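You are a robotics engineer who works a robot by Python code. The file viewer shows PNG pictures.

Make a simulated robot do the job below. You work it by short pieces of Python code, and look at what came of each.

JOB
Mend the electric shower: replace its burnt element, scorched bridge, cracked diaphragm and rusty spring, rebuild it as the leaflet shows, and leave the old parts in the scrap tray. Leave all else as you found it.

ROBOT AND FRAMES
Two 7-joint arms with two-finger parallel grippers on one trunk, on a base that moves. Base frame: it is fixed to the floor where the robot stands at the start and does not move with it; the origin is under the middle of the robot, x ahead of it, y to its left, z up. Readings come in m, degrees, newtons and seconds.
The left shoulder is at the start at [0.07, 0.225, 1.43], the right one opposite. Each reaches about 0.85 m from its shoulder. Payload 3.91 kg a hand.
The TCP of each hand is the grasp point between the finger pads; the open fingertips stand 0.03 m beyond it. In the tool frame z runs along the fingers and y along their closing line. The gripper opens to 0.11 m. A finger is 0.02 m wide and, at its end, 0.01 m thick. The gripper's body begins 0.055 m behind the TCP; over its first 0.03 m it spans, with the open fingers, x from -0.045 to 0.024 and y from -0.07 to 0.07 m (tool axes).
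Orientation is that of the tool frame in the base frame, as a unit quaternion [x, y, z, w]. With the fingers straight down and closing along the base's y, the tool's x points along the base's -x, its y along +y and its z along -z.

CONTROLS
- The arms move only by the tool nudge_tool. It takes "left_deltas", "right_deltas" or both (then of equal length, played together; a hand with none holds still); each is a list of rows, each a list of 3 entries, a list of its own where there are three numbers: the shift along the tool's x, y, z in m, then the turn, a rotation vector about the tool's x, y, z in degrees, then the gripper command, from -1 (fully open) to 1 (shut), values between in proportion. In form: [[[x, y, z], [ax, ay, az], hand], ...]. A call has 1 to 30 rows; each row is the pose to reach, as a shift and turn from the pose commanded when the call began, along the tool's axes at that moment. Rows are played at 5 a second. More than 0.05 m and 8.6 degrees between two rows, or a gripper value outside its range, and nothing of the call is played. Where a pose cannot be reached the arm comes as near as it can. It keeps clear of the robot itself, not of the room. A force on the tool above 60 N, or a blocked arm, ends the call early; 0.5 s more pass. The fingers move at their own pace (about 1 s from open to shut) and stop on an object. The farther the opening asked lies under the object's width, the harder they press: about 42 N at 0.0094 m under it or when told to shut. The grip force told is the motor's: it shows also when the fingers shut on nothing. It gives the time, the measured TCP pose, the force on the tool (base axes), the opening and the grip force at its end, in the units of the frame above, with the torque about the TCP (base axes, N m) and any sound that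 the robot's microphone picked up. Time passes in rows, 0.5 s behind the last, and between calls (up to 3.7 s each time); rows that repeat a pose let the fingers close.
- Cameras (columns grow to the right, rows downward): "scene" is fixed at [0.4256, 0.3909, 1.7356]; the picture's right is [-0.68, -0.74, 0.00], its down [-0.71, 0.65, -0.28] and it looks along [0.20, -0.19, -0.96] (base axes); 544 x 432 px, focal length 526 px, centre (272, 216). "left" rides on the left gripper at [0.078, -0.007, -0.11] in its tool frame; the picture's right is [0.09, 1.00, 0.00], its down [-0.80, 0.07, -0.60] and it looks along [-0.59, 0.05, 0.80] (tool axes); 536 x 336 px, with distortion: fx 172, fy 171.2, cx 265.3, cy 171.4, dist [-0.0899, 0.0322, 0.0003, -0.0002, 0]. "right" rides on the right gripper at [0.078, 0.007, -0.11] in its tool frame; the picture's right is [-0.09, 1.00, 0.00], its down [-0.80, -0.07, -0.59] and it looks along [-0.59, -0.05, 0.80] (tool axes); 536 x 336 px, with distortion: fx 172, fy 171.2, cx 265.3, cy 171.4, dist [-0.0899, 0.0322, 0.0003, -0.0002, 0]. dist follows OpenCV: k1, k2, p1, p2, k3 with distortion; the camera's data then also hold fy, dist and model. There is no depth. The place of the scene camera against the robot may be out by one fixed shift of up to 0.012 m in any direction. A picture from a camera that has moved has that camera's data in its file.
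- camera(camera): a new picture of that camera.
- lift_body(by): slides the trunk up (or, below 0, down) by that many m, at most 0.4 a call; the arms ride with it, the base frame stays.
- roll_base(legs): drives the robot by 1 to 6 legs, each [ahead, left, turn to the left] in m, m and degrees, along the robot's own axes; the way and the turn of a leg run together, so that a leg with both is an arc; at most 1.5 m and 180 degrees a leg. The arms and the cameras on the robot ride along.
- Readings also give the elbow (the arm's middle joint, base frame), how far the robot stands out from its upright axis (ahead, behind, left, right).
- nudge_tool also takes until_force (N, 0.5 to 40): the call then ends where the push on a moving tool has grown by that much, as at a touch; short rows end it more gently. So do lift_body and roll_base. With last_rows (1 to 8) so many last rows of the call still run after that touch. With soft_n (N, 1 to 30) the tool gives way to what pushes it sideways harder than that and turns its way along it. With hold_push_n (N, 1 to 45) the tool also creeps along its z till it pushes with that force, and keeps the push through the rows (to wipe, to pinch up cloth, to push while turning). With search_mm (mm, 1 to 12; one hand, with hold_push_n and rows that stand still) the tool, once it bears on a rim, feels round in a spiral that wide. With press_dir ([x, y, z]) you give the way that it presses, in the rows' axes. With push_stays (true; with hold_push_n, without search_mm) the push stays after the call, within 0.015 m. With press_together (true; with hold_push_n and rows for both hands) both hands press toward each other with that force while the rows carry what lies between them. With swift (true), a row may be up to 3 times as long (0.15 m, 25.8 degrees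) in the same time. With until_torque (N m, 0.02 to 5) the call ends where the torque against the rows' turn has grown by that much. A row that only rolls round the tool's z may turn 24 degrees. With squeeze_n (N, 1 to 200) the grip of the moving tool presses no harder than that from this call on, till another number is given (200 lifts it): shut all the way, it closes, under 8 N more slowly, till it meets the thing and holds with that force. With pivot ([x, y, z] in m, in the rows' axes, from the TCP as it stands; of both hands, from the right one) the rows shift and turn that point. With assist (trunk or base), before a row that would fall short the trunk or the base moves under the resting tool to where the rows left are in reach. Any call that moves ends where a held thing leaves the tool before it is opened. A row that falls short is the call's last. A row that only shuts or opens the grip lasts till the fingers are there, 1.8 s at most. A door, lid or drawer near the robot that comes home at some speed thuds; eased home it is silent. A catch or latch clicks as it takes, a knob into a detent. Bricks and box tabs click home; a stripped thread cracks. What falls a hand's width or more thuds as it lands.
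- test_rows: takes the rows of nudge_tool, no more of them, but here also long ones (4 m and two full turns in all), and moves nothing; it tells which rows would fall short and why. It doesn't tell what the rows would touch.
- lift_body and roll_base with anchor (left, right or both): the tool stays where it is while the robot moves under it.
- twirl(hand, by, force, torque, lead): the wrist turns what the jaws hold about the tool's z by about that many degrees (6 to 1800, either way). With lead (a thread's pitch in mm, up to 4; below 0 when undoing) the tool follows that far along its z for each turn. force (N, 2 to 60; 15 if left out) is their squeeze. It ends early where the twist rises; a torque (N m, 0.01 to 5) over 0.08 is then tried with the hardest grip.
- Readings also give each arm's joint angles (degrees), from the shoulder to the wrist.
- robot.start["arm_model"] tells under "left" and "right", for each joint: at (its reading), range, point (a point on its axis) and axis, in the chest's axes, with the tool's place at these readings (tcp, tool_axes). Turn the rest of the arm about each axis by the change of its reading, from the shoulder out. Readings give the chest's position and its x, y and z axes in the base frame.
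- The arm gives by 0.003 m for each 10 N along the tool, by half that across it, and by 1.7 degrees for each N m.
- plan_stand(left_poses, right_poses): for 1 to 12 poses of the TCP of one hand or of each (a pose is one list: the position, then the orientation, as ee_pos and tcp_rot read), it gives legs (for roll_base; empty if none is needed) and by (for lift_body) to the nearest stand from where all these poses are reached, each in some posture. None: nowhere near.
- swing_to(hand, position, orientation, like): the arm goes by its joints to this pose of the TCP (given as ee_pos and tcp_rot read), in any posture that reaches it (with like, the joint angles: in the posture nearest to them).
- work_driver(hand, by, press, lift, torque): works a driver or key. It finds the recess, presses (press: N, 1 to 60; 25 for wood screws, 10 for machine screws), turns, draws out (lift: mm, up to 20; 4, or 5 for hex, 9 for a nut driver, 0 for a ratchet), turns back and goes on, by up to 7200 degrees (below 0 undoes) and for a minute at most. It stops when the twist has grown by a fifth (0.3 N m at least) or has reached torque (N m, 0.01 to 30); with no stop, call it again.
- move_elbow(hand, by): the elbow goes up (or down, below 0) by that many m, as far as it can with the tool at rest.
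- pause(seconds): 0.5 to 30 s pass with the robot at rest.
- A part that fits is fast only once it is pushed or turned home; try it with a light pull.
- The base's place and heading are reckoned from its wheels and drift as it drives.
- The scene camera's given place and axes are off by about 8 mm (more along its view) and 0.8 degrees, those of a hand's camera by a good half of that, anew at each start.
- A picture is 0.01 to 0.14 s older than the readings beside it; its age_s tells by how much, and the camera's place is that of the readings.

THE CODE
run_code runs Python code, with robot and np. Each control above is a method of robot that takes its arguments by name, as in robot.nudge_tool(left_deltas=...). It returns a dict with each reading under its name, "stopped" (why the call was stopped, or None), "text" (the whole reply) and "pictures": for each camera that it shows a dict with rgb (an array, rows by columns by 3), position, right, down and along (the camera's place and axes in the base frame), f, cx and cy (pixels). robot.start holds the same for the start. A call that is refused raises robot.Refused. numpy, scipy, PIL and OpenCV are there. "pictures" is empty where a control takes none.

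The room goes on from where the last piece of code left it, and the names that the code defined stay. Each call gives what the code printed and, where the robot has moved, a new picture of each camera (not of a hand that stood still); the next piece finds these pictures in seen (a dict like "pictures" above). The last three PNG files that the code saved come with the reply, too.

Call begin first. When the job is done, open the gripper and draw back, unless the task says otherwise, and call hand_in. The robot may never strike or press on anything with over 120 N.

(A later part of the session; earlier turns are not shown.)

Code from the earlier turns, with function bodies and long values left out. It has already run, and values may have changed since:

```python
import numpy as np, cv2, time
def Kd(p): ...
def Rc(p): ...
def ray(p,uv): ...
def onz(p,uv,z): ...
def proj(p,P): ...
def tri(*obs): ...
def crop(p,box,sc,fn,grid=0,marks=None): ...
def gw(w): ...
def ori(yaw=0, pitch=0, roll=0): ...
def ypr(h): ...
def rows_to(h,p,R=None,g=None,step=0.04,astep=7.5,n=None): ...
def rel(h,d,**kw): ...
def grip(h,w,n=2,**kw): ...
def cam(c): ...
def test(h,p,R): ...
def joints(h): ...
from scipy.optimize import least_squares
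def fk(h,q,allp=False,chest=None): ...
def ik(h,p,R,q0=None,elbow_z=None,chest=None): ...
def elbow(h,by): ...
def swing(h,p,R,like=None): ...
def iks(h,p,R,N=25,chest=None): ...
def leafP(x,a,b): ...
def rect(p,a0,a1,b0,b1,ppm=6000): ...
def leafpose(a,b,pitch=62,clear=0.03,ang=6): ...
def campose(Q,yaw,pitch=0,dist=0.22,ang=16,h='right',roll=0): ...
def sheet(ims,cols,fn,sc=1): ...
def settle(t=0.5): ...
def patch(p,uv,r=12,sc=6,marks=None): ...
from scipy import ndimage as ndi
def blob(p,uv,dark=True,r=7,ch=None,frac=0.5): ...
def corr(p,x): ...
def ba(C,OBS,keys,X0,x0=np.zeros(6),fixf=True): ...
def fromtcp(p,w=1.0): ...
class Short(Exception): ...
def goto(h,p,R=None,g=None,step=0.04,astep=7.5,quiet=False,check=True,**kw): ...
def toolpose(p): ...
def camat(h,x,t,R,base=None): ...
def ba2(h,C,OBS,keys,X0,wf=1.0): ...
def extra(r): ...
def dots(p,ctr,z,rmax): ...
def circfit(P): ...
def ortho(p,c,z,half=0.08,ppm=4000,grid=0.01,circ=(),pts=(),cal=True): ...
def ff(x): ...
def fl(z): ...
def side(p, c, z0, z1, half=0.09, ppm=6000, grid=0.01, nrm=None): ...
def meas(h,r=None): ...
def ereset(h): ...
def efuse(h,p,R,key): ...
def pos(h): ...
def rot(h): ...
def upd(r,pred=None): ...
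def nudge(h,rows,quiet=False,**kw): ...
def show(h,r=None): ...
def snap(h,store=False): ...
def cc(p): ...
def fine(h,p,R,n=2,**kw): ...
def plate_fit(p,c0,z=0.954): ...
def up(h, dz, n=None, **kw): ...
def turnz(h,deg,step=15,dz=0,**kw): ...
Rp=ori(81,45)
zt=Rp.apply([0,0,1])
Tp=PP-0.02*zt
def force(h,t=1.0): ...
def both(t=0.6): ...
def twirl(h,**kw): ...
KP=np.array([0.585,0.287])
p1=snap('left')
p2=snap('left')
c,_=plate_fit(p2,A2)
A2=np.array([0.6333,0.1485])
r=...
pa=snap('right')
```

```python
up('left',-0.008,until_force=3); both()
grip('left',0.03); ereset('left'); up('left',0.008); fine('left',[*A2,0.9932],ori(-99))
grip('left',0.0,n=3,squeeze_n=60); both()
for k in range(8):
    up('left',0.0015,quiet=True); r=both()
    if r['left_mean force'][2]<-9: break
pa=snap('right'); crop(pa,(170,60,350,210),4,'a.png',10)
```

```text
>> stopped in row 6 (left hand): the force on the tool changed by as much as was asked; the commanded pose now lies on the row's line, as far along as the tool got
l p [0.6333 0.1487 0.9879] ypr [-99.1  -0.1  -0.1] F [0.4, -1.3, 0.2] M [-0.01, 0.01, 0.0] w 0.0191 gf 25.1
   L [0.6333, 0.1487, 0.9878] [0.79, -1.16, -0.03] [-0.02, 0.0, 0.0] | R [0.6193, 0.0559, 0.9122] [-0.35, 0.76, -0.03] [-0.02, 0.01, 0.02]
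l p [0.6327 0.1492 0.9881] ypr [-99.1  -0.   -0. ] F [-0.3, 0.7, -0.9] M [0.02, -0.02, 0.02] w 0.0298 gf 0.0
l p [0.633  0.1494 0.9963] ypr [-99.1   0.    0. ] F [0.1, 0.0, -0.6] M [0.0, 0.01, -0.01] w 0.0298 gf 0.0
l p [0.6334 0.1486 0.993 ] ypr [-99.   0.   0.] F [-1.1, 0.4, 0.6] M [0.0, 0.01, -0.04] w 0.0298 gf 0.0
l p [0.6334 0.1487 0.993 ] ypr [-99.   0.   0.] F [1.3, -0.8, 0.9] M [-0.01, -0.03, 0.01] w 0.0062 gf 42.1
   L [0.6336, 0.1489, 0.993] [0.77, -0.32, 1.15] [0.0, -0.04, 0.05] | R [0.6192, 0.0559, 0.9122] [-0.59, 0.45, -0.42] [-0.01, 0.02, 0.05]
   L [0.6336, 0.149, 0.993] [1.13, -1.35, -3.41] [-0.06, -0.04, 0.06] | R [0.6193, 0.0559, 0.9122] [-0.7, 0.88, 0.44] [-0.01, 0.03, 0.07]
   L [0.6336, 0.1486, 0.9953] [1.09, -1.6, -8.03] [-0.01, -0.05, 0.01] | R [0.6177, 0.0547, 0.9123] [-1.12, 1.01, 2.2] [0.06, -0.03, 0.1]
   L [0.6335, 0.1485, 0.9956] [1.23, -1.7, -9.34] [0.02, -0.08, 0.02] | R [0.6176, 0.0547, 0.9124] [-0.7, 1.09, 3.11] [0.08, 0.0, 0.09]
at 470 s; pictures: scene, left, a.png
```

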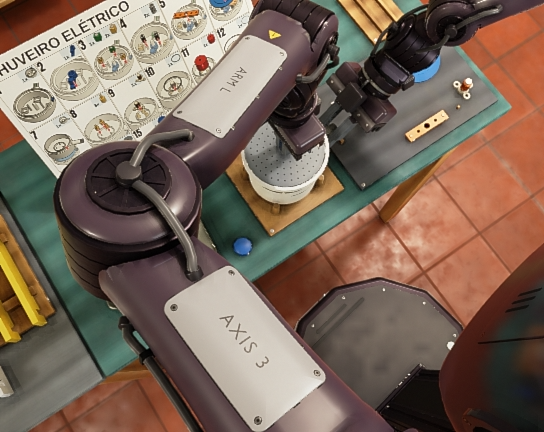

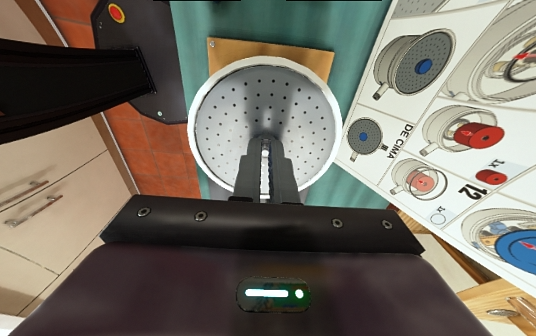

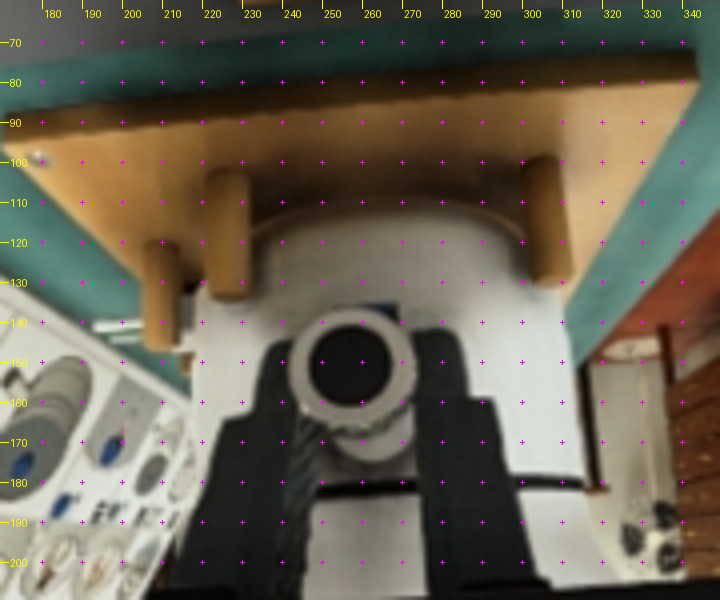

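```python
up('left',-0.004); both(); p1=snap('left'); print(plate_fit(p1,A2))
for k in range(5):
    turnz('left',5,step=2.5,quiet=True); r=both()
p2=snap('left'); print(plate_fit(p2,A2))
sheet([ortho(p,A2,0.955,0.08,4400) for p in (p1,p2)],2,'a.png')
```

```text
l p [0.6352 0.1473 0.9941] ypr [-99.1  -0.    0. ] F [-0.8, 2.2, 2.2] M [-0.04, 0.08, -0.06] w 0.0062 gf 41.8
   L [0.6352, 0.1473, 0.9941] [-1.2, 1.5, 1.97] [-0.02, 0.03, -0.06] | R [0.6192, 0.0542, 0.9109] [1.27, 0.32, -0.23] [0.04, 0.04, 0.01]
(array([0.6351, 0.1498, 0.0531]), [(np.float64(1.3), np.float64(0.91)), (np.float64(-3.3), np.float64(0.81)), (np.float64(7.5), np.float64(0.67)), (np.float64(1.0), np.float64(0.26))])
   L [0.6349, 0.1468, 0.9941] [1.04, 1.59, 2.47] [0.03, -0.04, -0.07] | R [0.6191, 0.0541, 0.9109] [0.34, 0.07, -0.38] [0.03, 0.01, 0.02]
   L [0.6349, 0.1469, 0.9941] [0.72, -0.31, 2.28] [-0.05, -0.06, 0.09] | R [0.6189, 0.0541, 0.911] [0.24, 0.38, 0.17] [-0.01, 0.03, -0.03]
   L [0.635, 0.1473, 0.9941] [0.19, -0.6, -2.99] [-0.03, -0.01, -0.05] | R [0.6191, 0.0542, 0.911] [0.07, 0.78, 0.18] [-0.02, 0.02, 0.08]
   L [0.6349, 0.1475, 0.9941] [0.22, -0.88, -2.95] [-0.03, -0.04, -0.1] | R [0.6192, 0.0542, 0.911] [-0.35, 0.98, 0.09] [0.01, 0.01, 0.12]
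   L [0.6348, 0.1476, 0.9941] [0.1, -0.21, -0.74] [-0.01, 0.01, -0.08] | R [0.6191, 0.0542, 0.9109] [0.33, 0.46, 0.41] [-0.02, 0.03, 0.09]
(array([0.6357, 0.1472, 0.0537]), [(np.float64(1.4), np.float64(0.92)), (np.float64(-2.8), np.float64(0.75)), (np.float64(8.7), np.float64(0.59)), (np.float64(3.1), np.float64(0.49))])
at 478 s; pictures: scene, left, a.png
```

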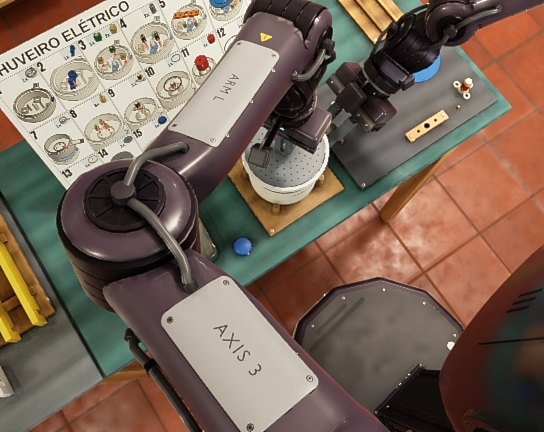

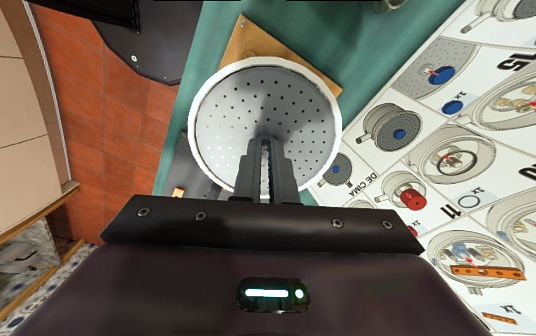

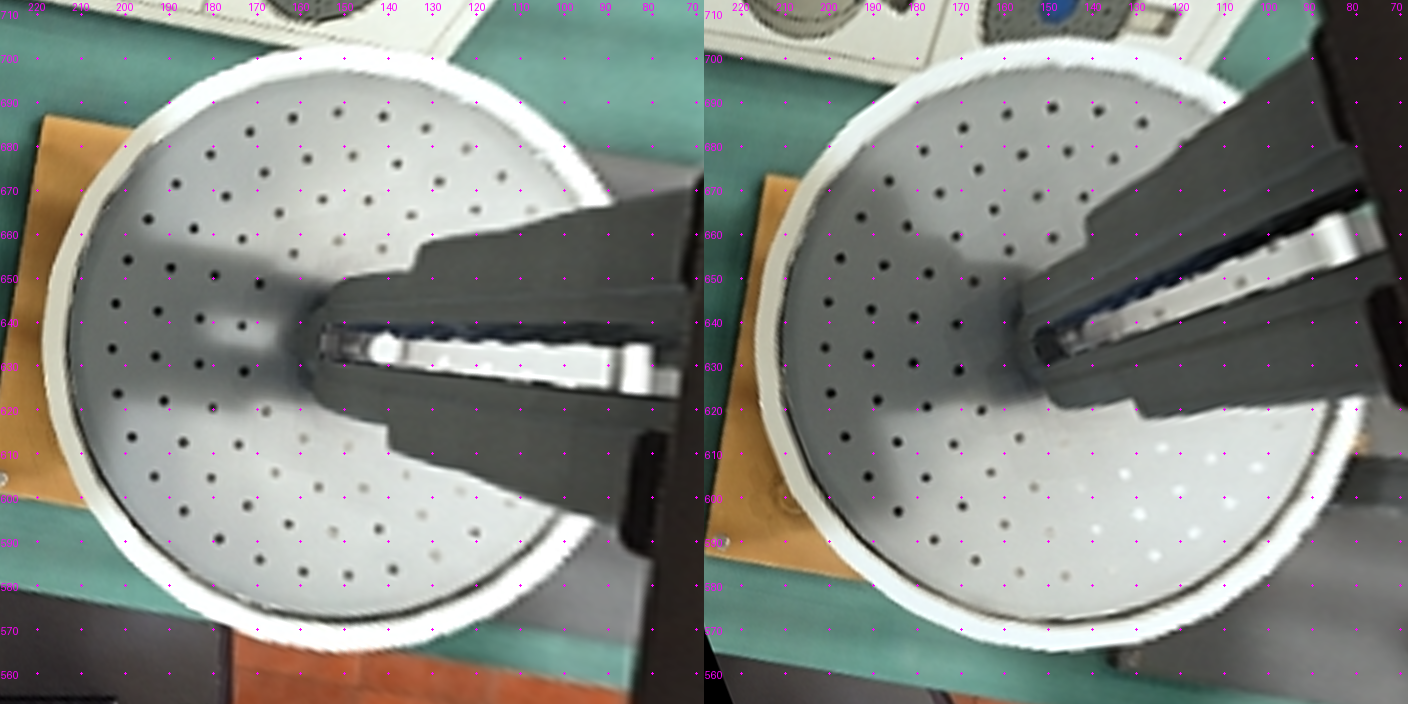

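```python
grip('left',0.02); ereset('left'); pl=snap('left'); crop(pl,(220,100,310,190),8,'b.png',10)
A2=np.array([0.6345,0.1480])
fine('left',[*A2,0.9935],ori(-99)); grip('left',0.0,n=3,squeeze_n=60); both()
up('left',0.004,quiet=True); both(); zl=0.004; zr=0
for k in range(12):
    up('left',0.001,quiet=True); up('right',-0.001,quiet=True); zl+=0.001; zr+=0.001; r=both(); F=r['left_mean force'][2]
    if F<-25 or F>-4: break
print(zl,zr)
pa=snap('right'); crop(pa,(170,60,350,210),4,'a.png',10)
```

```text
l p [0.6345 0.1475 0.9939] ypr [-74.  -0.  -0.] F [-0.1, 0.0, -0.1] M [0.01, 0.02, 0.02] w 0.0204 gf 0.0
l p [0.6348 0.1484 0.9934] ypr [-98.9   0.1   0.1] F [-0.3, 0.4, -0.1] M [0.03, -0.03, 0.03] w 0.0204 gf 0.0
l p [0.6349 0.1486 0.9934] ypr [-98.9   0.1   0.1] F [-0.9, 0.9, -0.4] M [0.02, 0.02, -0.03] w 0.0063 gf 41.9
   L [0.6356, 0.1492, 0.9932] [-1.75, 1.07, 0.36] [0.02, 0.02, -0.01] | R [0.6191, 0.0541, 0.911] [0.12, 0.19, -0.67] [0.03, 0.06, -0.07]
   L [0.6358, 0.1488, 0.9937] [-1.55, 1.19, -6.06] [0.1, 0.09, -0.03] | R [0.6193, 0.054, 0.9111] [0.24, 0.01, -0.15] [0.11, 0.11, -0.02]
   L [0.6352, 0.1479, 0.9953] [-1.62, 0.69, -7.93] [0.1, 0.01, -0.05] | R [0.6188, 0.0546, 0.9114] [1.13, -0.01, 3.3] [0.27, 0.07, -0.08]
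   L [0.635, 0.1481, 0.9955] [-0.88, -0.68, -9.04] [0.06, -0.02, -0.01] | R [0.6187, 0.0548, 0.9116] [0.86, 0.73, 3.66] [0.25, 0.04, -0.08]
   L [0.6336, 0.1482, 0.9953] [0.59, -1.2, -13.99] [0.08, 0.0, -0.01] | R [0.619, 0.0543, 0.9117] [-2.99, -1.0, 9.55] [0.39, 0.0, -0.15]
   L [0.6335, 0.1481, 0.9954] [0.7, -1.66, -17.17] [0.07, -0.02, 0.01] | R [0.6189, 0.0543, 0.9117] [-3.33, -2.14, 9.85] [0.43, -0.06, -0.15]
   L [0.6341, 0.1468, 0.9957] [2.07, -2.77, -20.35] [0.03, -0.06, 0.0] | R [0.6194, 0.0549, 0.9118] [-4.26, -3.03, 13.48] [0.54, -0.11, -0.13]
   L [0.6342, 0.1471, 0.9959] [1.84, -5.93, -22.64] [-0.1, -0.1, -0.01] | R [0.6194, 0.055, 0.9121] [-4.53, -3.02, 14.92] [0.4, -0.08, -0.19]
   L [0.6339, 0.1469, 0.9958] [2.18, -6.33, -22.81] [-0.07, -0.06, 0.02] | R [0.6193, 0.0549, 0.9118] [-4.76, -2.95, 16.56] [0.43, -0.13, -0.2]
   L [0.6344, 0.1472, 0.9951] [2.27, -7.34, -26.98] [-0.1, -0.06, -0.03] | R [0.6192, 0.0534, 0.9107] [-5.94, -3.27, 18.92] [0.5, -0.03, -0.24]
0.012000000000000004 0.008
at 496 s; pictures: scene, left, b.png, a.png
```

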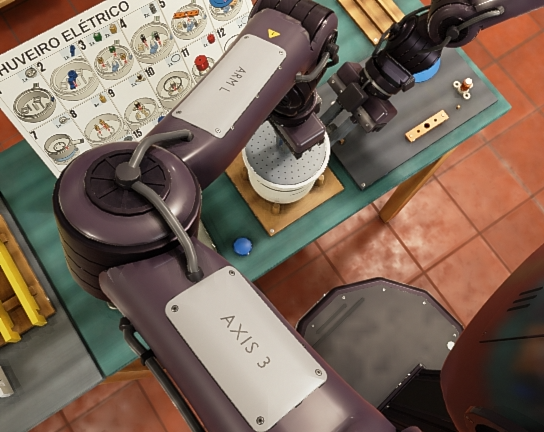

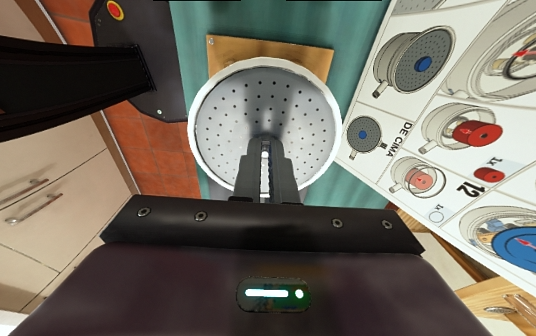

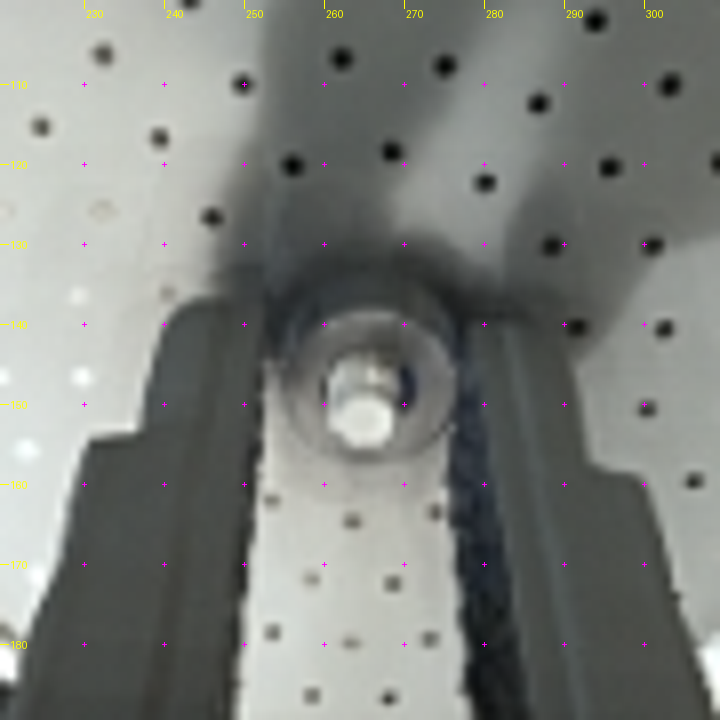

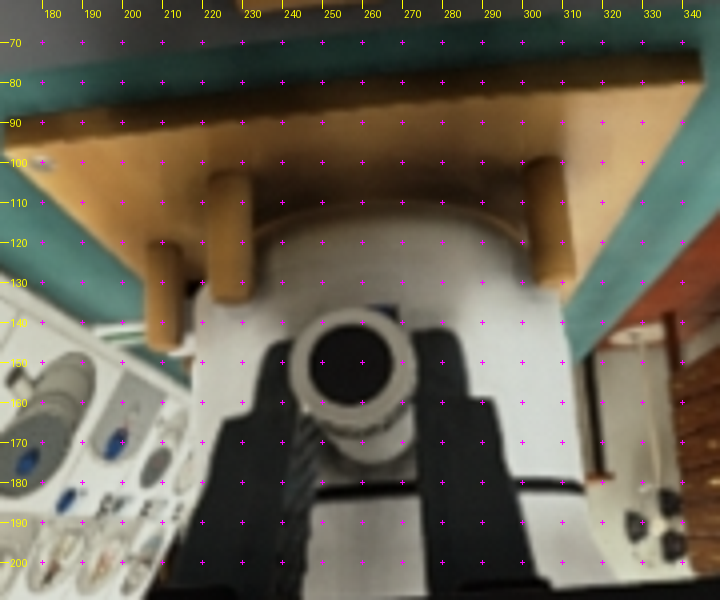

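```python
dl=rot('left').inv().apply([0,0,-zl]); dr=rot('right').inv().apply([0,0,zr])
r=robot.nudge_tool(left_deltas=[[(dl*i/10).tolist(),[0,0,0],1.0] for i in range(1,11)],right_deltas=[[(dr*i/10).tolist(),[0,0,0],1.0] for i in range(1,11)]); upd(r,{'left':None,'right':None}); both()
grip('left',0.03); grip('right',0.045); ereset('left'); ereset('right')
up('left',0.04); goto('left',[0.62,0.33,1.05],ori(-90,20)); goto('left',[0.63,0.33,1.0],ori(-85,45)); print(joints('left'))
goto('right',Tp-0.05*zt,Rp,step=0.02); goto('right',[0.615,0.02,1.03],ori(81,20)); goto('right',[0.633,0.148,1.02],ori(81),g=gw(0.035)); fine('right',[0.633,0.148,1.012],ori(81))
pr=snap('right'); pl=snap('left'); print(plate_fit(pr,A2)); side(pl,A2,0.82,1.01).save('a.png'); ortho(pr,A2,0.955,0.08,5000).save('b.png')
```

```text
L [0.6336, 0.1484, 0.995] [0.93, 1.61, 2.57] [-0.04, -0.06, 0.02] | R [0.6199, 0.0538, 0.9112] [-0.15, 0.22, -1.91] [-0.12, -0.06, 0.03]
l p [0.6337 0.1482 0.9943] ypr [-98.8   0.1   0.2] F [0.0, -0.2, 0.3] M [0.02, 0.02, -0.04] w 0.0304 gf 0.0
r p [0.6196 0.0544 0.9114] ypr [81.1 44.9  0. ] F [-0.2, 0.6, 0.1] M [0.04, 0.0, 0.03] w 0.0449 gf 0.0
l p [0.6334 0.1486 1.0316] ypr [-98.8   0.1   0.2] F [-0.2, 0.1, 0.9] M [0.0, 0.02, 0.03] w 0.0304 gf 0.1
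l p [0.6216 0.3299 1.0489] ypr [-89.9  20.   -0.1] F [0.0, -0.1, -0.2] M [0.01, 0.02, -0.01] w 0.0304 gf 0.1
l p [0.6294 0.3303 1.0006] ypr [-85.  45.  -0.] F [0.5, -0.2, -0.8] M [0.01, 0.0, -0.03] w 0.0304 gf 0.1
[69.4, 57.9, -106.3, 96.3, -27.7, 20.2, 42.2]
r p [0.6111 0.0196 0.9492] ypr [81.1 45.  -0. ] F [0.3, -0.2, -1.0] M [-0.02, 0.01, -0.05] w 0.0449 gf 0.1
r p [0.6153 0.0229 1.0304] ypr [80.9 19.9 -0.2] F [-0.8, 0.0, -0.1] M [0.0, -0.04, -0.01] w 0.0449 gf 0.1
r p [0.6301 0.1448 1.018 ] ypr [81.2  0.2  0.1] F [0.2, 0.6, 0.2] M [0.02, 0.01, 0.02] w 0.0349 gf 0.0
r p [0.6332 0.1483 1.0122] ypr [81.1 -0.   0.1] F [0.5, -1.2, 1.1] M [-0.01, 0.01, 0.03] w 0.0349 gf 0.1
(array([0.6343, 0.1483, 0.0532]), [(np.float64(1.1), np.float64(1.0)), (np.float64(-3.1), np.float64(0.91)), (np.float64(7.9), np.float64(0.71)), (np.float64(3.2), np.float64(0.78))])
at 515 s; pictures: scene, right, left, a.png, b.png
```

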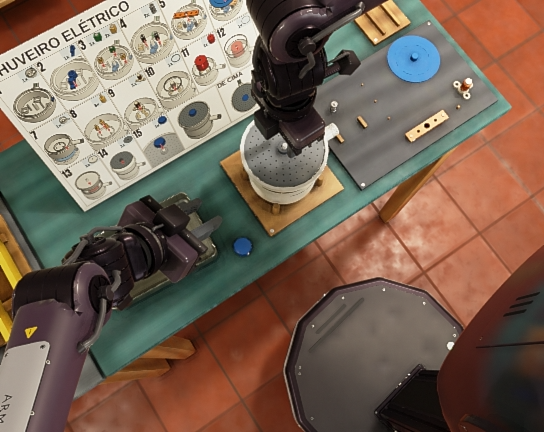

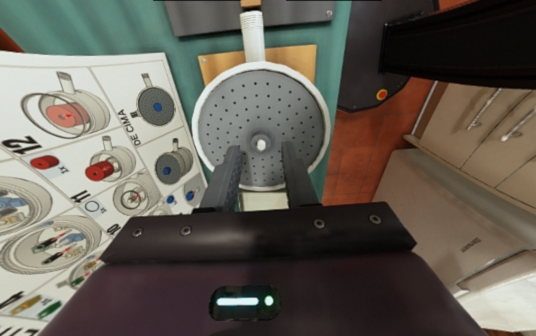

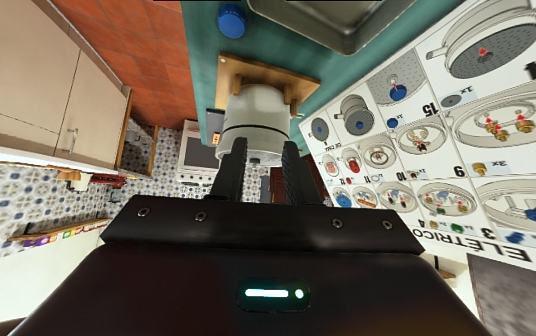

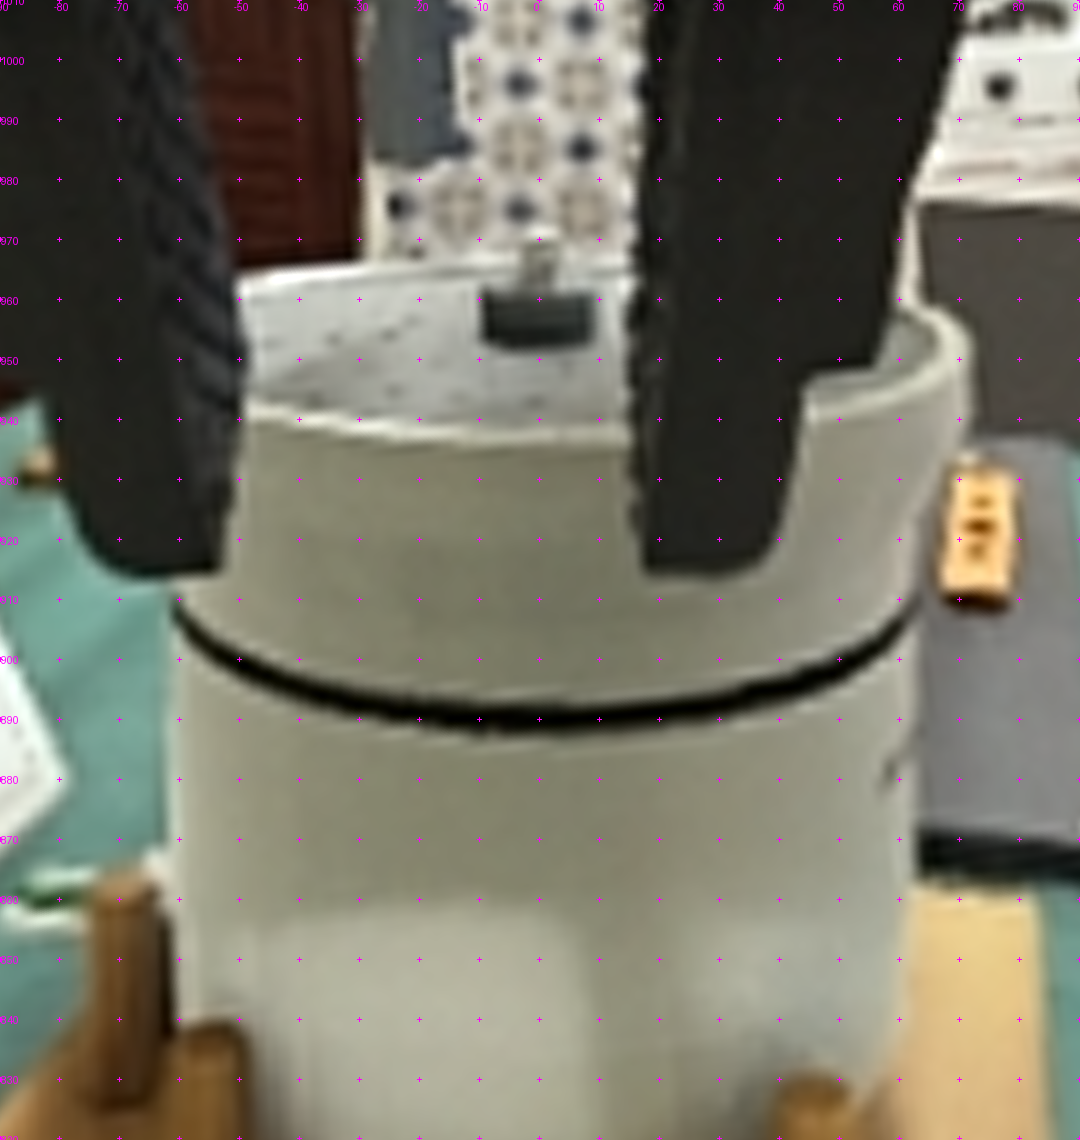

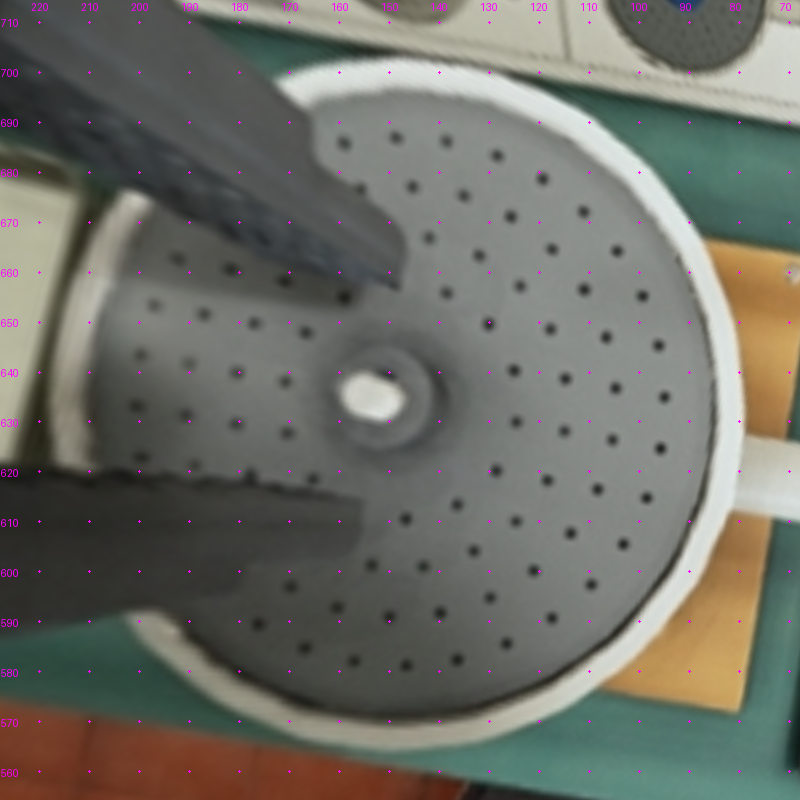

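```python
grip('left',0.11)
r=upd(robot.lift_body(by=-0.07,anchor='both'),{'left':None,'right':None}); extra(r); ereset('left'); ereset('right'); show('left'); show('right'); print(joints('right'))
fine('right',[0.634,0.1483,1.0],ori(81)); goto('right',[0.634,0.1483,0.9865],ori(81),step=0.007,until_force=4); fine('right',[0.634,0.1483,0.986],ori(81),n=1)
grip('right',0.0,n=3,squeeze_n=35); force('right')
up('right',0.02); force('right'); up('right',0.025)
goto('right',[0.66,-0.06,1.02],ori(81),step=0.03); goto('right',[0.769,-0.228,0.98],ori(81),step=0.03); print(joints('right'))
pl=snap('left'); side(pl,A2,0.82,1.01).save('a.png')
```

```text
l p [0.6292 0.3306 1.0007] ypr [-85.   45.   -0.1] F [0.0, -0.4, -0.9] M [0.01, -0.01, -0.02] w 0.1103 gf 0.1
l p [0.63   0.3297 1.0014] ypr [-84.9  45.1  -0.3] F [0.3, 0.1, 0.1] M [-0.05, 0.0, 0.01] w 0.1103 gf 0.1
r p [0.6341 0.1478 1.0153] ypr [81.1 -0.3  0.2] F [1.4, 0.0, -0.6] M [-0.03, 0.0, 0.03] w 0.0349 gf 0.2
[85.5, 18.9, -98.2, 91.7, -80.6, -4.5, 81.6]
r p [0.6341 0.1481 1.    ] ypr [80.9  0.   0. ] F [0.0, 0.0, -0.5] M [0.02, -0.01, -0.01] w 0.0349 gf 0.1
r p [0.634  0.1488 0.987 ] ypr [81.  -0.1 -0.1] F [0.6, -0.1, 0.6] M [0.01, -0.01, 0.02] w 0.0349 gf 0.1
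r p [0.6341 0.1483 0.986 ] ypr [81.  0.  0.] F [0.5, 0.3, 0.3] M [0.01, -0.05, -0.01] w 0.0349 gf 0.1
r p [0.6342 0.1484 0.986 ] ypr [81.   0.1  0. ] F [-0.3, -0.6, 0.1] M [0.03, -0.02, 0.02] w 0.0189 gf 32.7
   mean F [-0.37, -0.32, -0.1] M [0.0, 0.01, 0.01]
r p [0.6326 0.1485 1.0035] ypr [81.   0.1  0. ] F [0.3, 0.1, -0.9] M [0.0, -0.03, -0.04] w 0.0189 gf 32.3
   mean F [-0.23, -0.12, -0.3] M [0.0, 0.01, -0.03]
r p [0.6324 0.1481 1.0319] ypr [81.   0.2  0. ] F [-0.2, 0.1, -0.9] M [0.02, 0.0, -0.02] w 0.0189 gf 31.9
r p [ 0.6593 -0.0626  1.0179] ypr [81.1  0.1 -0.3] F [-0.1, -0.8, -0.1] M [-0.01, 0.01, -0.02] w 0.0189 gf 32.8
r p [ 0.7697 -0.2239  0.9816] ypr [80.7 -0.2  0.2] F [-0.7, -0.3, -1.2] M [0.0, -0.03, 0.01] w 0.0189 gf 31.6
[91.3, 38.4, -122.7, 50.6, -64.9, 20.3, 25.7]
at 537 s; pictures: scene, right, left, a.png
```

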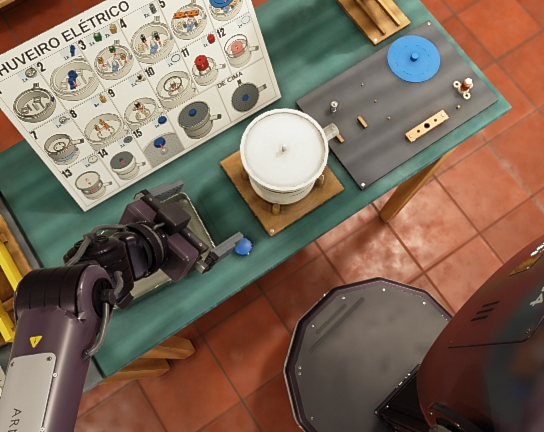

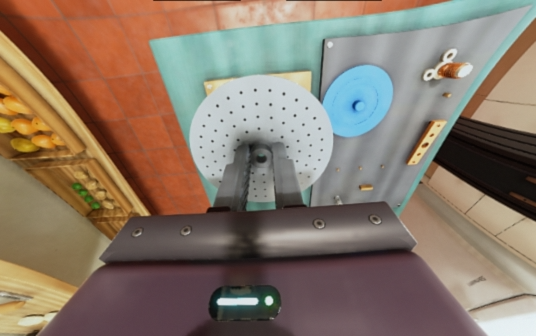

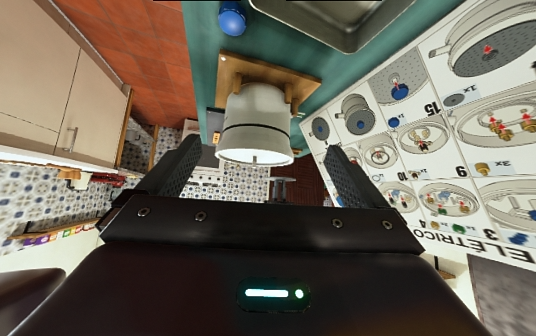

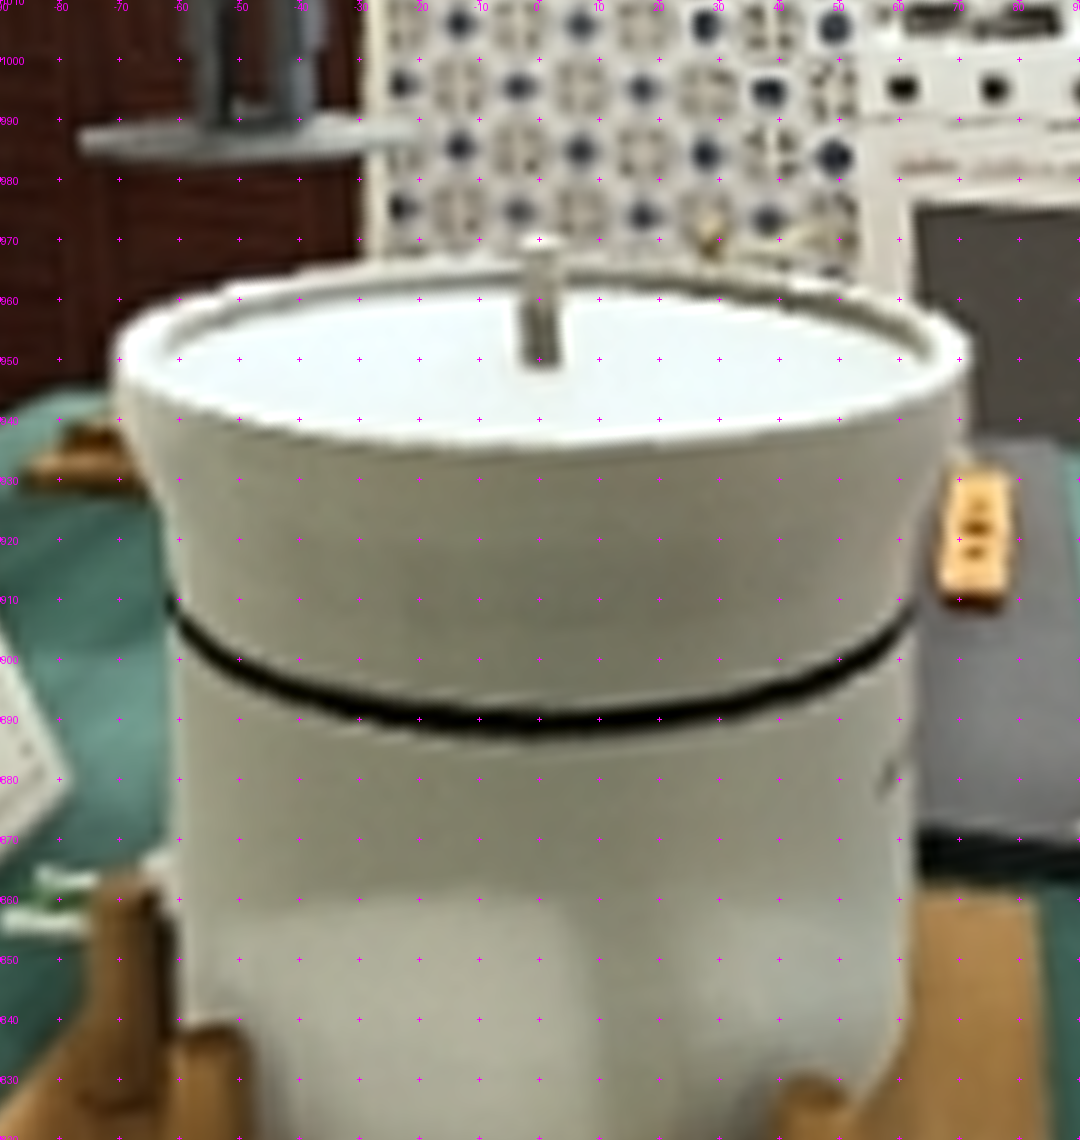

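```python
def lift(by,anchor=None):
    kw={'anchor':anchor} if anchor else {}
    r=upd(robot.lift_body(by=by,**kw),{'left':None,'right':None}); extra(r); ereset('left'); ereset('right'); show('left'); show('right'); print(r['trunk travel left (down, up)'])
RK=np.array([0.769,-0.228])
test('right',[*RK,0.865],ori(81))
lift(-0.06,'left')
fine('right',[*RK,0.895],ori(81),n=1,step=0.015); print(joints('right'))
r=up('right',-0.02,until_force=3)
if not r['stopped']: r=up('right',-0.012,until_force=3)
force('right')
```

```text
every row is in reach
l p [0.6298 0.3292 1.0022] ypr [-85.   45.2  -0.4] F [-0.2, -0.2, 0.5] M [0.02, 0.02, 0.0] w 0.1103 gf 0.1
r p [ 0.7682 -0.2251  0.9222] ypr [80.7 -0.3  0.2] F [-0.3, 0.0, -0.9] M [0.01, 0.01, 0.0] w 0.0189 gf 32.3
[-0.794, 0.146]
r p [ 0.769  -0.2279  0.8953] ypr [81.   0.1  0. ] F [0.8, 0.2, -0.6] M [0.01, -0.02, 0.03] w 0.0189 gf 32.3
[88.1, 37.1, -124.4, 47.8, -60.7, 21.9, 25.8]
r p [ 0.7691 -0.2273  0.8755] ypr [81.   0.1  0. ] F [-0.3, -0.5, -0.2] M [0.01, 0.01, -0.01] w 0.0189 gf 32.3
   >> stopped in row 2 (right hand): the force on the tool changed by as much as was asked; the commanded pose now lies on the row's line, as far along as the tool got
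r p [ 0.7693 -0.2271  0.8757] ypr [81.1  0.2  0. ] F [0.1, 0.2, -0.3] M [0.01, -0.03, -0.03] w 0.0189 gf 31.8
   mean F [-0.05, 0.17, 0.01] M [0.02, 0.01, 0.02]
at 547 s; pictures: scene, right
```

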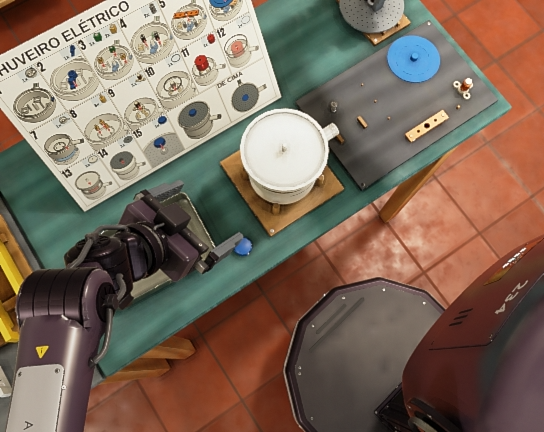

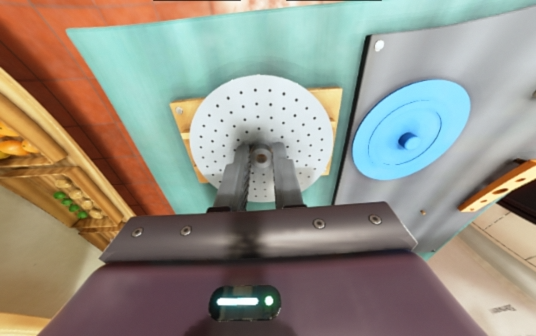

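```python
def creep(h,maxd,fmin=2.0,step=0.001,verbose=True,t=0.5):
    # step down until the mean upward force has grown by fmin
    r=settle(t); f0=r[h+'_mean force'][2]; d=0
    while d<maxd-1e-6:
        up(h,-step,n=1,quiet=True); d+=step; r=settle(t); F=np.array(r[h+'_mean force'])
        if verbose: print('   %.4f'%d,pos(h),F,r[h+'_moment'])
        if F[2]-f0>fmin: return True,d
    return False,d
ok,d=creep('right',0.008,1.5)
if ok:
    PLATE=(pos('right'),rot('right')); grip('right',0.035,n=3); ereset('right'); up('right',0.03); pp=snap('right')
    goto('right',[0.74,-0.2,0.98],ori(81),step=0.03); lift(0.13,'left'); print(joints('right'))
    ortho(pp,RK,0.845,0.09,4000).save('a.png')
```

```text
0.0010 [ 0.7693 -0.2271  0.8747] [ 0.04 -0.1  -0.24] [-0.02, -0.03, 0.0]
   0.0020 [ 0.769  -0.2273  0.8749] [0.35 0.51 2.33] [0.04, 0.12, -0.02]
r p [ 0.7691 -0.2271  0.8748] ypr [81.1  0.2  0. ] F [-0.9, 0.5, -1.4] M [0.01, -0.03, 0.0] w 0.035 gf 0.0
r p [ 0.7695 -0.2272  0.9037] ypr [81.1  0.2  0. ] F [-0.7, -0.8, -0.3] M [-0.02, 0.0, 0.0] w 0.035 gf 0.1
r p [ 0.7382 -0.2007  0.9793] ypr [81.  -0.1 -0. ] F [-0.8, 0.1, 0.1] M [-0.04, 0.01, -0.02] w 0.035 gf 0.0
l p [0.6287 0.3287 1.0007] ypr [-84.8  45.1  -0.6] F [0.0, 0.0, -0.3] M [0.01, -0.02, 0.0] w 0.1103 gf 0.0
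r p [ 0.738  -0.2017  1.1091] ypr [81.1 -0.2 -0. ] F [-0.3, -0.6, -1.3] M [0.02, -0.02, -0.01] w 0.035 gf 0.2
[-0.924, 0.016]
[101.2, 47.6, -120.9, 70.4, -70.8, 14.3, 31.9]
at 555 s; pictures: scene, right, a.png
```

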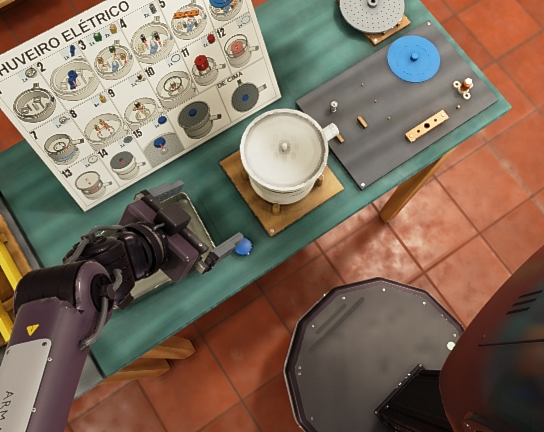

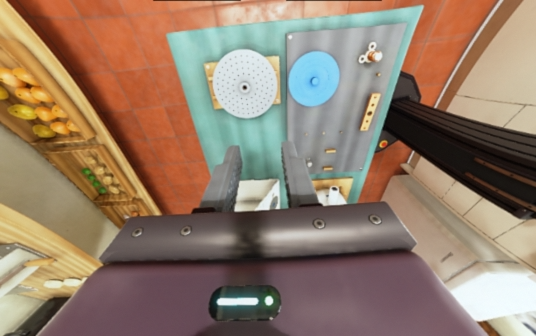

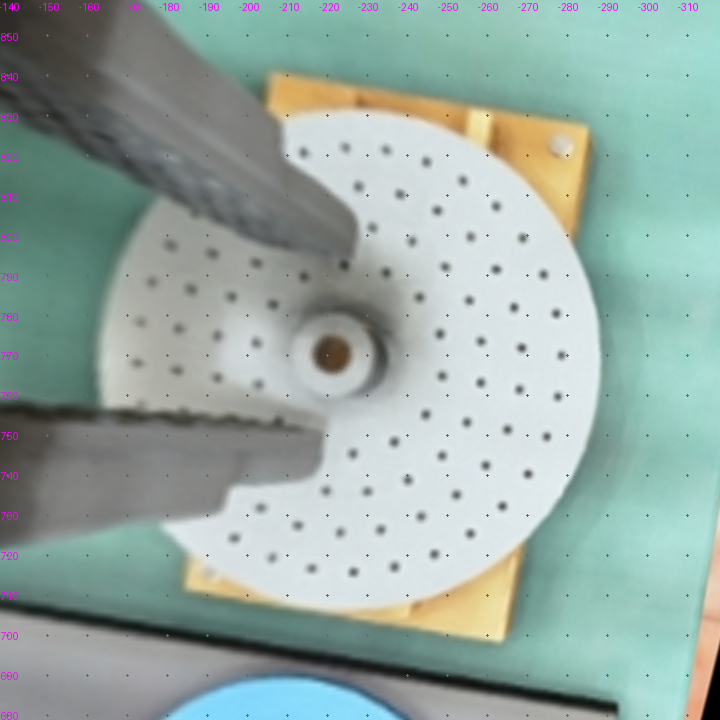

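```python
goto('right',[0.65,0.0,1.06],ori(81)); fine('right',[0.633,0.148,1.03],ori(81),g=gw(0.11)); p1=snap('right')
fine('right',[0.633,0.148,1.03],ori(171)); p2=snap('right')
def edgepts(p,c,z,r0,dr=0.003,angs=range(0,360,6),sign=0,ch=None,thr=8):
    q=cc(p); g=p['rgb'].astype(np.float32); g=g.mean(2) if ch is None else (g@np.array(ch,np.float32)); g=np.ascontiguousarray(g,np.float32)
    rs=np.linspace(r0-dr,r0+dr,41); out=[]
    for a in np.radians(list(angs)):
        P=np.stack([c[0]+rs*np.cos(a),c[1]+rs*np.sin(a),np.full(41,z)],1); uv=proj(q,P).astype(np.float32)
        if uv[:,1].min()<3 or uv[:,1].max()>198: continue
        v=ndi.map_coordinates(g,[uv[:,1],uv[:,0]],order=3); d=np.gradient(ndi.gaussian_filter1d(v,1.5)); d=np.abs(d) if sign==0 else d*sign
        i=d.argmax()
        if 1<i<39 and abs(v[max(0,i-7)]-v[min(40,i+7)])>thr: out.append(P[i])
    return np.array(out)
def ringfit(ps,c,z,r0,fixr=False,**kw):
    out=[]
    for p in ps:
        E=edgepts(p,c,z,r0,**kw)
        if fixr: s=least_squares(lambda c:np.hypot(*(E[:,:2]-c[:2]).T)-r0,c[:2],loss='cauchy',f_scale=0.0003,x_scale=0.001); x=np.array([*s.x,r0])
        else: s=least_squares(lambda c:np.hypot(*(E[:,:2]-c[:2]).T)-c[2],[*c[:2],r0],loss='cauchy',f_scale=0.0003,x_scale=0.001); x=s.x
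        print('   ring',x,len(E),'inl',int((abs(s.fun)<0.0005).sum())); out.append(x)
    return np.mean(out,0)
c=ringfit([p1,p2],(0.633,0.148),0.954,0.069,sign=-1)
sheet([ortho(p,c,0.954,0.085,4400,circ=[tuple(c),(*c[:2],0.0635)]) for p in (p1,p2)],2,'a.png')
```

```text
r p [0.6503 0.0034 1.0615] ypr [81.1 -0.1 -0. ] F [-0.9, -0.1, 0.6] M [-0.01, 0.0, 0.02] w 0.035 gf 0.1
r p [0.6332 0.1483 1.03  ] ypr [81.  0. -0.] F [-0.7, -0.2, -0.4] M [-0.01, 0.01, -0.02] w 0.1098 gf 0.1
r p [0.6327 0.1487 1.0304] ypr [171.   0.   0.] F [-0.6, -0.1, 0.2] M [0.03, 0.01, 0.02] w 0.1098 gf 0.0
   ring [0.6341 0.1498 0.0699] 60 inl 59
   ring [0.6335 0.149  0.0698] 59 inl 56
at 564 s; pictures: scene, right, a.png
```

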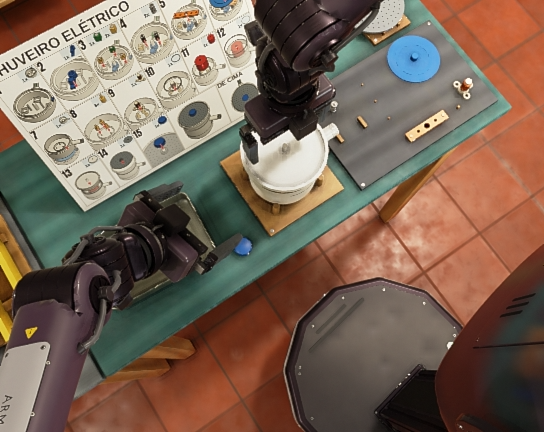

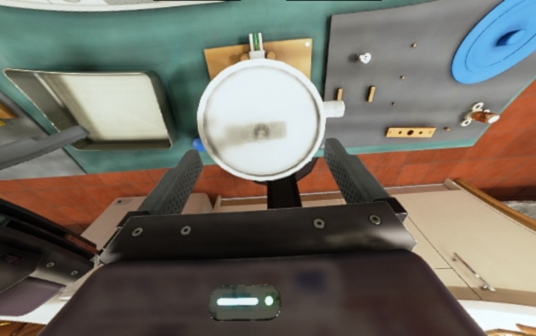

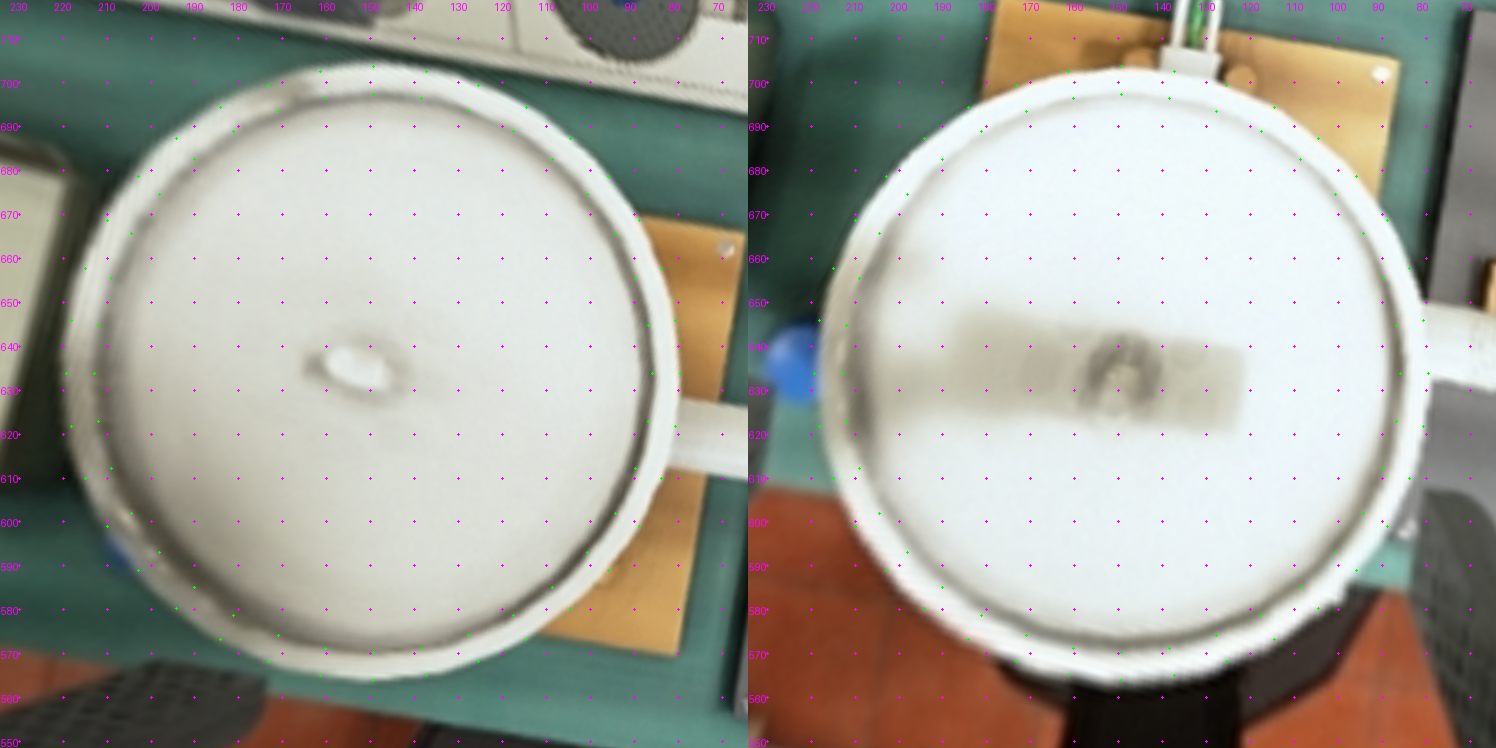

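```python
A3=np.array([0.6338,0.1494])
fine('right',[*A3,1.01],ori(81),g=gw(0.025),n=1); goto('right',[*A3,0.984],ori(81),step=0.008,until_force=4); fine('right',[*A3,0.983],ori(81),n=1)
grip('right',0.0,n=3,squeeze_n=60); force('right')
up('right',0.002); force('right'); up('right',-0.002); force('right')
for k in range(6):
    turnz('right',4,step=2,quiet=True); force('right',0.6)
```

```text
r p [0.633  0.1495 1.0094] ypr [81.   0.  -0.2] F [-0.6, -0.8, -0.3] M [0.01, 0.01, -0.02] w 0.0251 gf 0.1
r p [0.6337 0.1493 0.9845] ypr [81.   0.  -0.1] F [-1.0, 0.1, 1.0] M [0.0, 0.0, 0.0] w 0.0251 gf 0.1
r p [0.6338 0.1493 0.9832] ypr [81.  0.  0.] F [-0.4, 0.9, 1.2] M [-0.05, 0.0, 0.03] w 0.0251 gf 0.1
r p [0.6338 0.1491 0.9834] ypr [81.  0.  0.] F [0.0, -0.2, -0.7] M [-0.01, -0.04, 0.01] w 0.0062 gf 42.0
   mean F [0.79, -0.11, -0.07] M [-0.03, -0.02, 0.02]
r p [0.6337 0.1491 0.9852] ypr [81.   0.   0.1] F [0.6, -1.0, -6.0] M [-0.07, 0.02, -0.07] w 0.0062 gf 42.4
   mean F [0.03, -0.66, -5.39] M [-0.08, 0.02, -0.08]
r p [0.6335 0.1493 0.9831] ypr [81.   0.   0.1] F [-1.8, -1.0, 2.0] M [-0.07, 0.06, -0.05] w 0.0062 gf 41.8
   mean F [-1.57, -0.94, 1.77] M [-0.06, -0.04, -0.05]
   mean F [-1.26, -1.03, 2.29] M [-0.07, -0.01, -0.03]
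   mean F [-1.47, -0.63, 2.33] M [0.0, 0.03, -0.01]
   mean F [-1.19, -0.35, 0.2] M [-0.11, 0.07, 0.0]
   mean F [-1.14, -0.49, 0.2] M [-0.09, 0.04, -0.07]
   mean F [-1.76, -0.23, -0.11] M [0.01, 0.07, -0.06]
   mean F [0.55, -1.33, 1.55] M [-0.02, -0.04, -0.12]
at 584 s; pictures: scene, right
```

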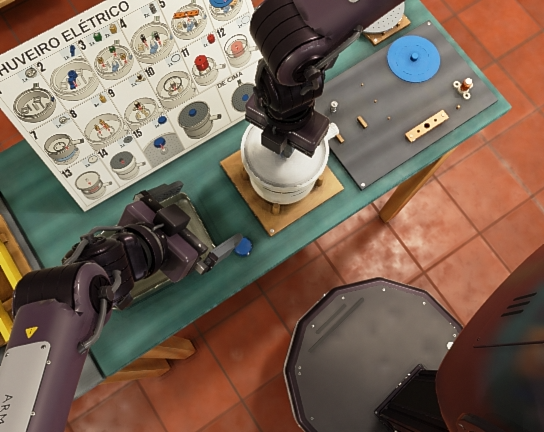

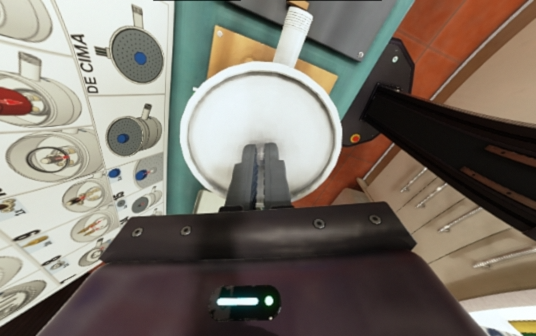

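```python
grip('right',0.025); ereset('right'); up('right',0.025)
def srpose(c,yaw,z,off=0.033):
    R=ori(yaw); return np.array([*c,z])+R.apply([0,off,0]),R
p,R=srpose(A3,81,1.008); fine('right',p,R,g=gw(0.088),n=1)
p,R=srpose(A3,81,0.985); goto('right',p,R,step=0.008,until_force=4); fine('right',p,R,n=1)
ok,d=creep('right',0.009,2.0)
up('right',0.0013); force('right')
pr=snap('right'); pl=snap('left'); side(pl,A3,0.90,1.01).save('a.png')
```

```text
r p [0.6334 0.1492 0.9844] ypr [104.9  -0.1   0.2] F [-0.1, -0.2, 0.1] M [0.0, -0.01, -0.01] w 0.0254 gf 0.0
r p [0.6337 0.1492 1.0083] ypr [105.   -0.1   0.1] F [0.6, 0.0, 0.4] M [-0.02, 0.03, -0.01] w 0.0254 gf 0.1
r p [0.6014 0.1547 1.0077] ypr [81. -0.  0.] F [0.2, -0.2, 0.7] M [0.01, 0.0, 0.02] w 0.0883 gf 0.0
r p [0.6    0.1527 0.9836] ypr [81.  0.  0.] F [0.1, -0.3, 0.1] M [-0.03, 0.01, 0.04] w 0.0883 gf 0.0
r p [0.6013 0.1544 0.9854] ypr [81.  0. -0.] F [1.0, -0.8, -0.1] M [-0.02, -0.01, 0.0] w 0.0883 gf 0.1
   0.0010 [0.6013 0.1543 0.9848] [0.12 0.03 0.09] [0.02, 0.01, 0.03]
   0.0020 [0.6018 0.1544 0.9838] [-0.25 -0.54  0.02] [-0.01, 0.0, -0.02]
   0.0030 [0.6023 0.1547 0.9826] [ 0.28 -0.11  0.05] [0.01, 0.0, 0.01]
   0.0040 [0.6022 0.155  0.9818] [ 0.05 -0.08  0.02] [0.02, -0.01, -0.01]
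   0.0050 [0.6021 0.1553 0.9809] [ 0.23 -0.01 -0.13] [0.02, 0.0, -0.01]
   0.0060 [0.6019 0.155  0.9798] [-0.12  0.48  1.7 ] [-0.03, -0.1, 0.04]
r p [0.602  0.1549 0.981 ] ypr [81.  0. -0.] F [-0.2, 0.2, -0.3] M [0.01, -0.01, -0.04] w 0.0883 gf 0.1
   mean F [0.21, -0.15, 0.19] M [-0.02, 0.02, -0.02]
at 600 s; pictures: scene, right, a.png
```

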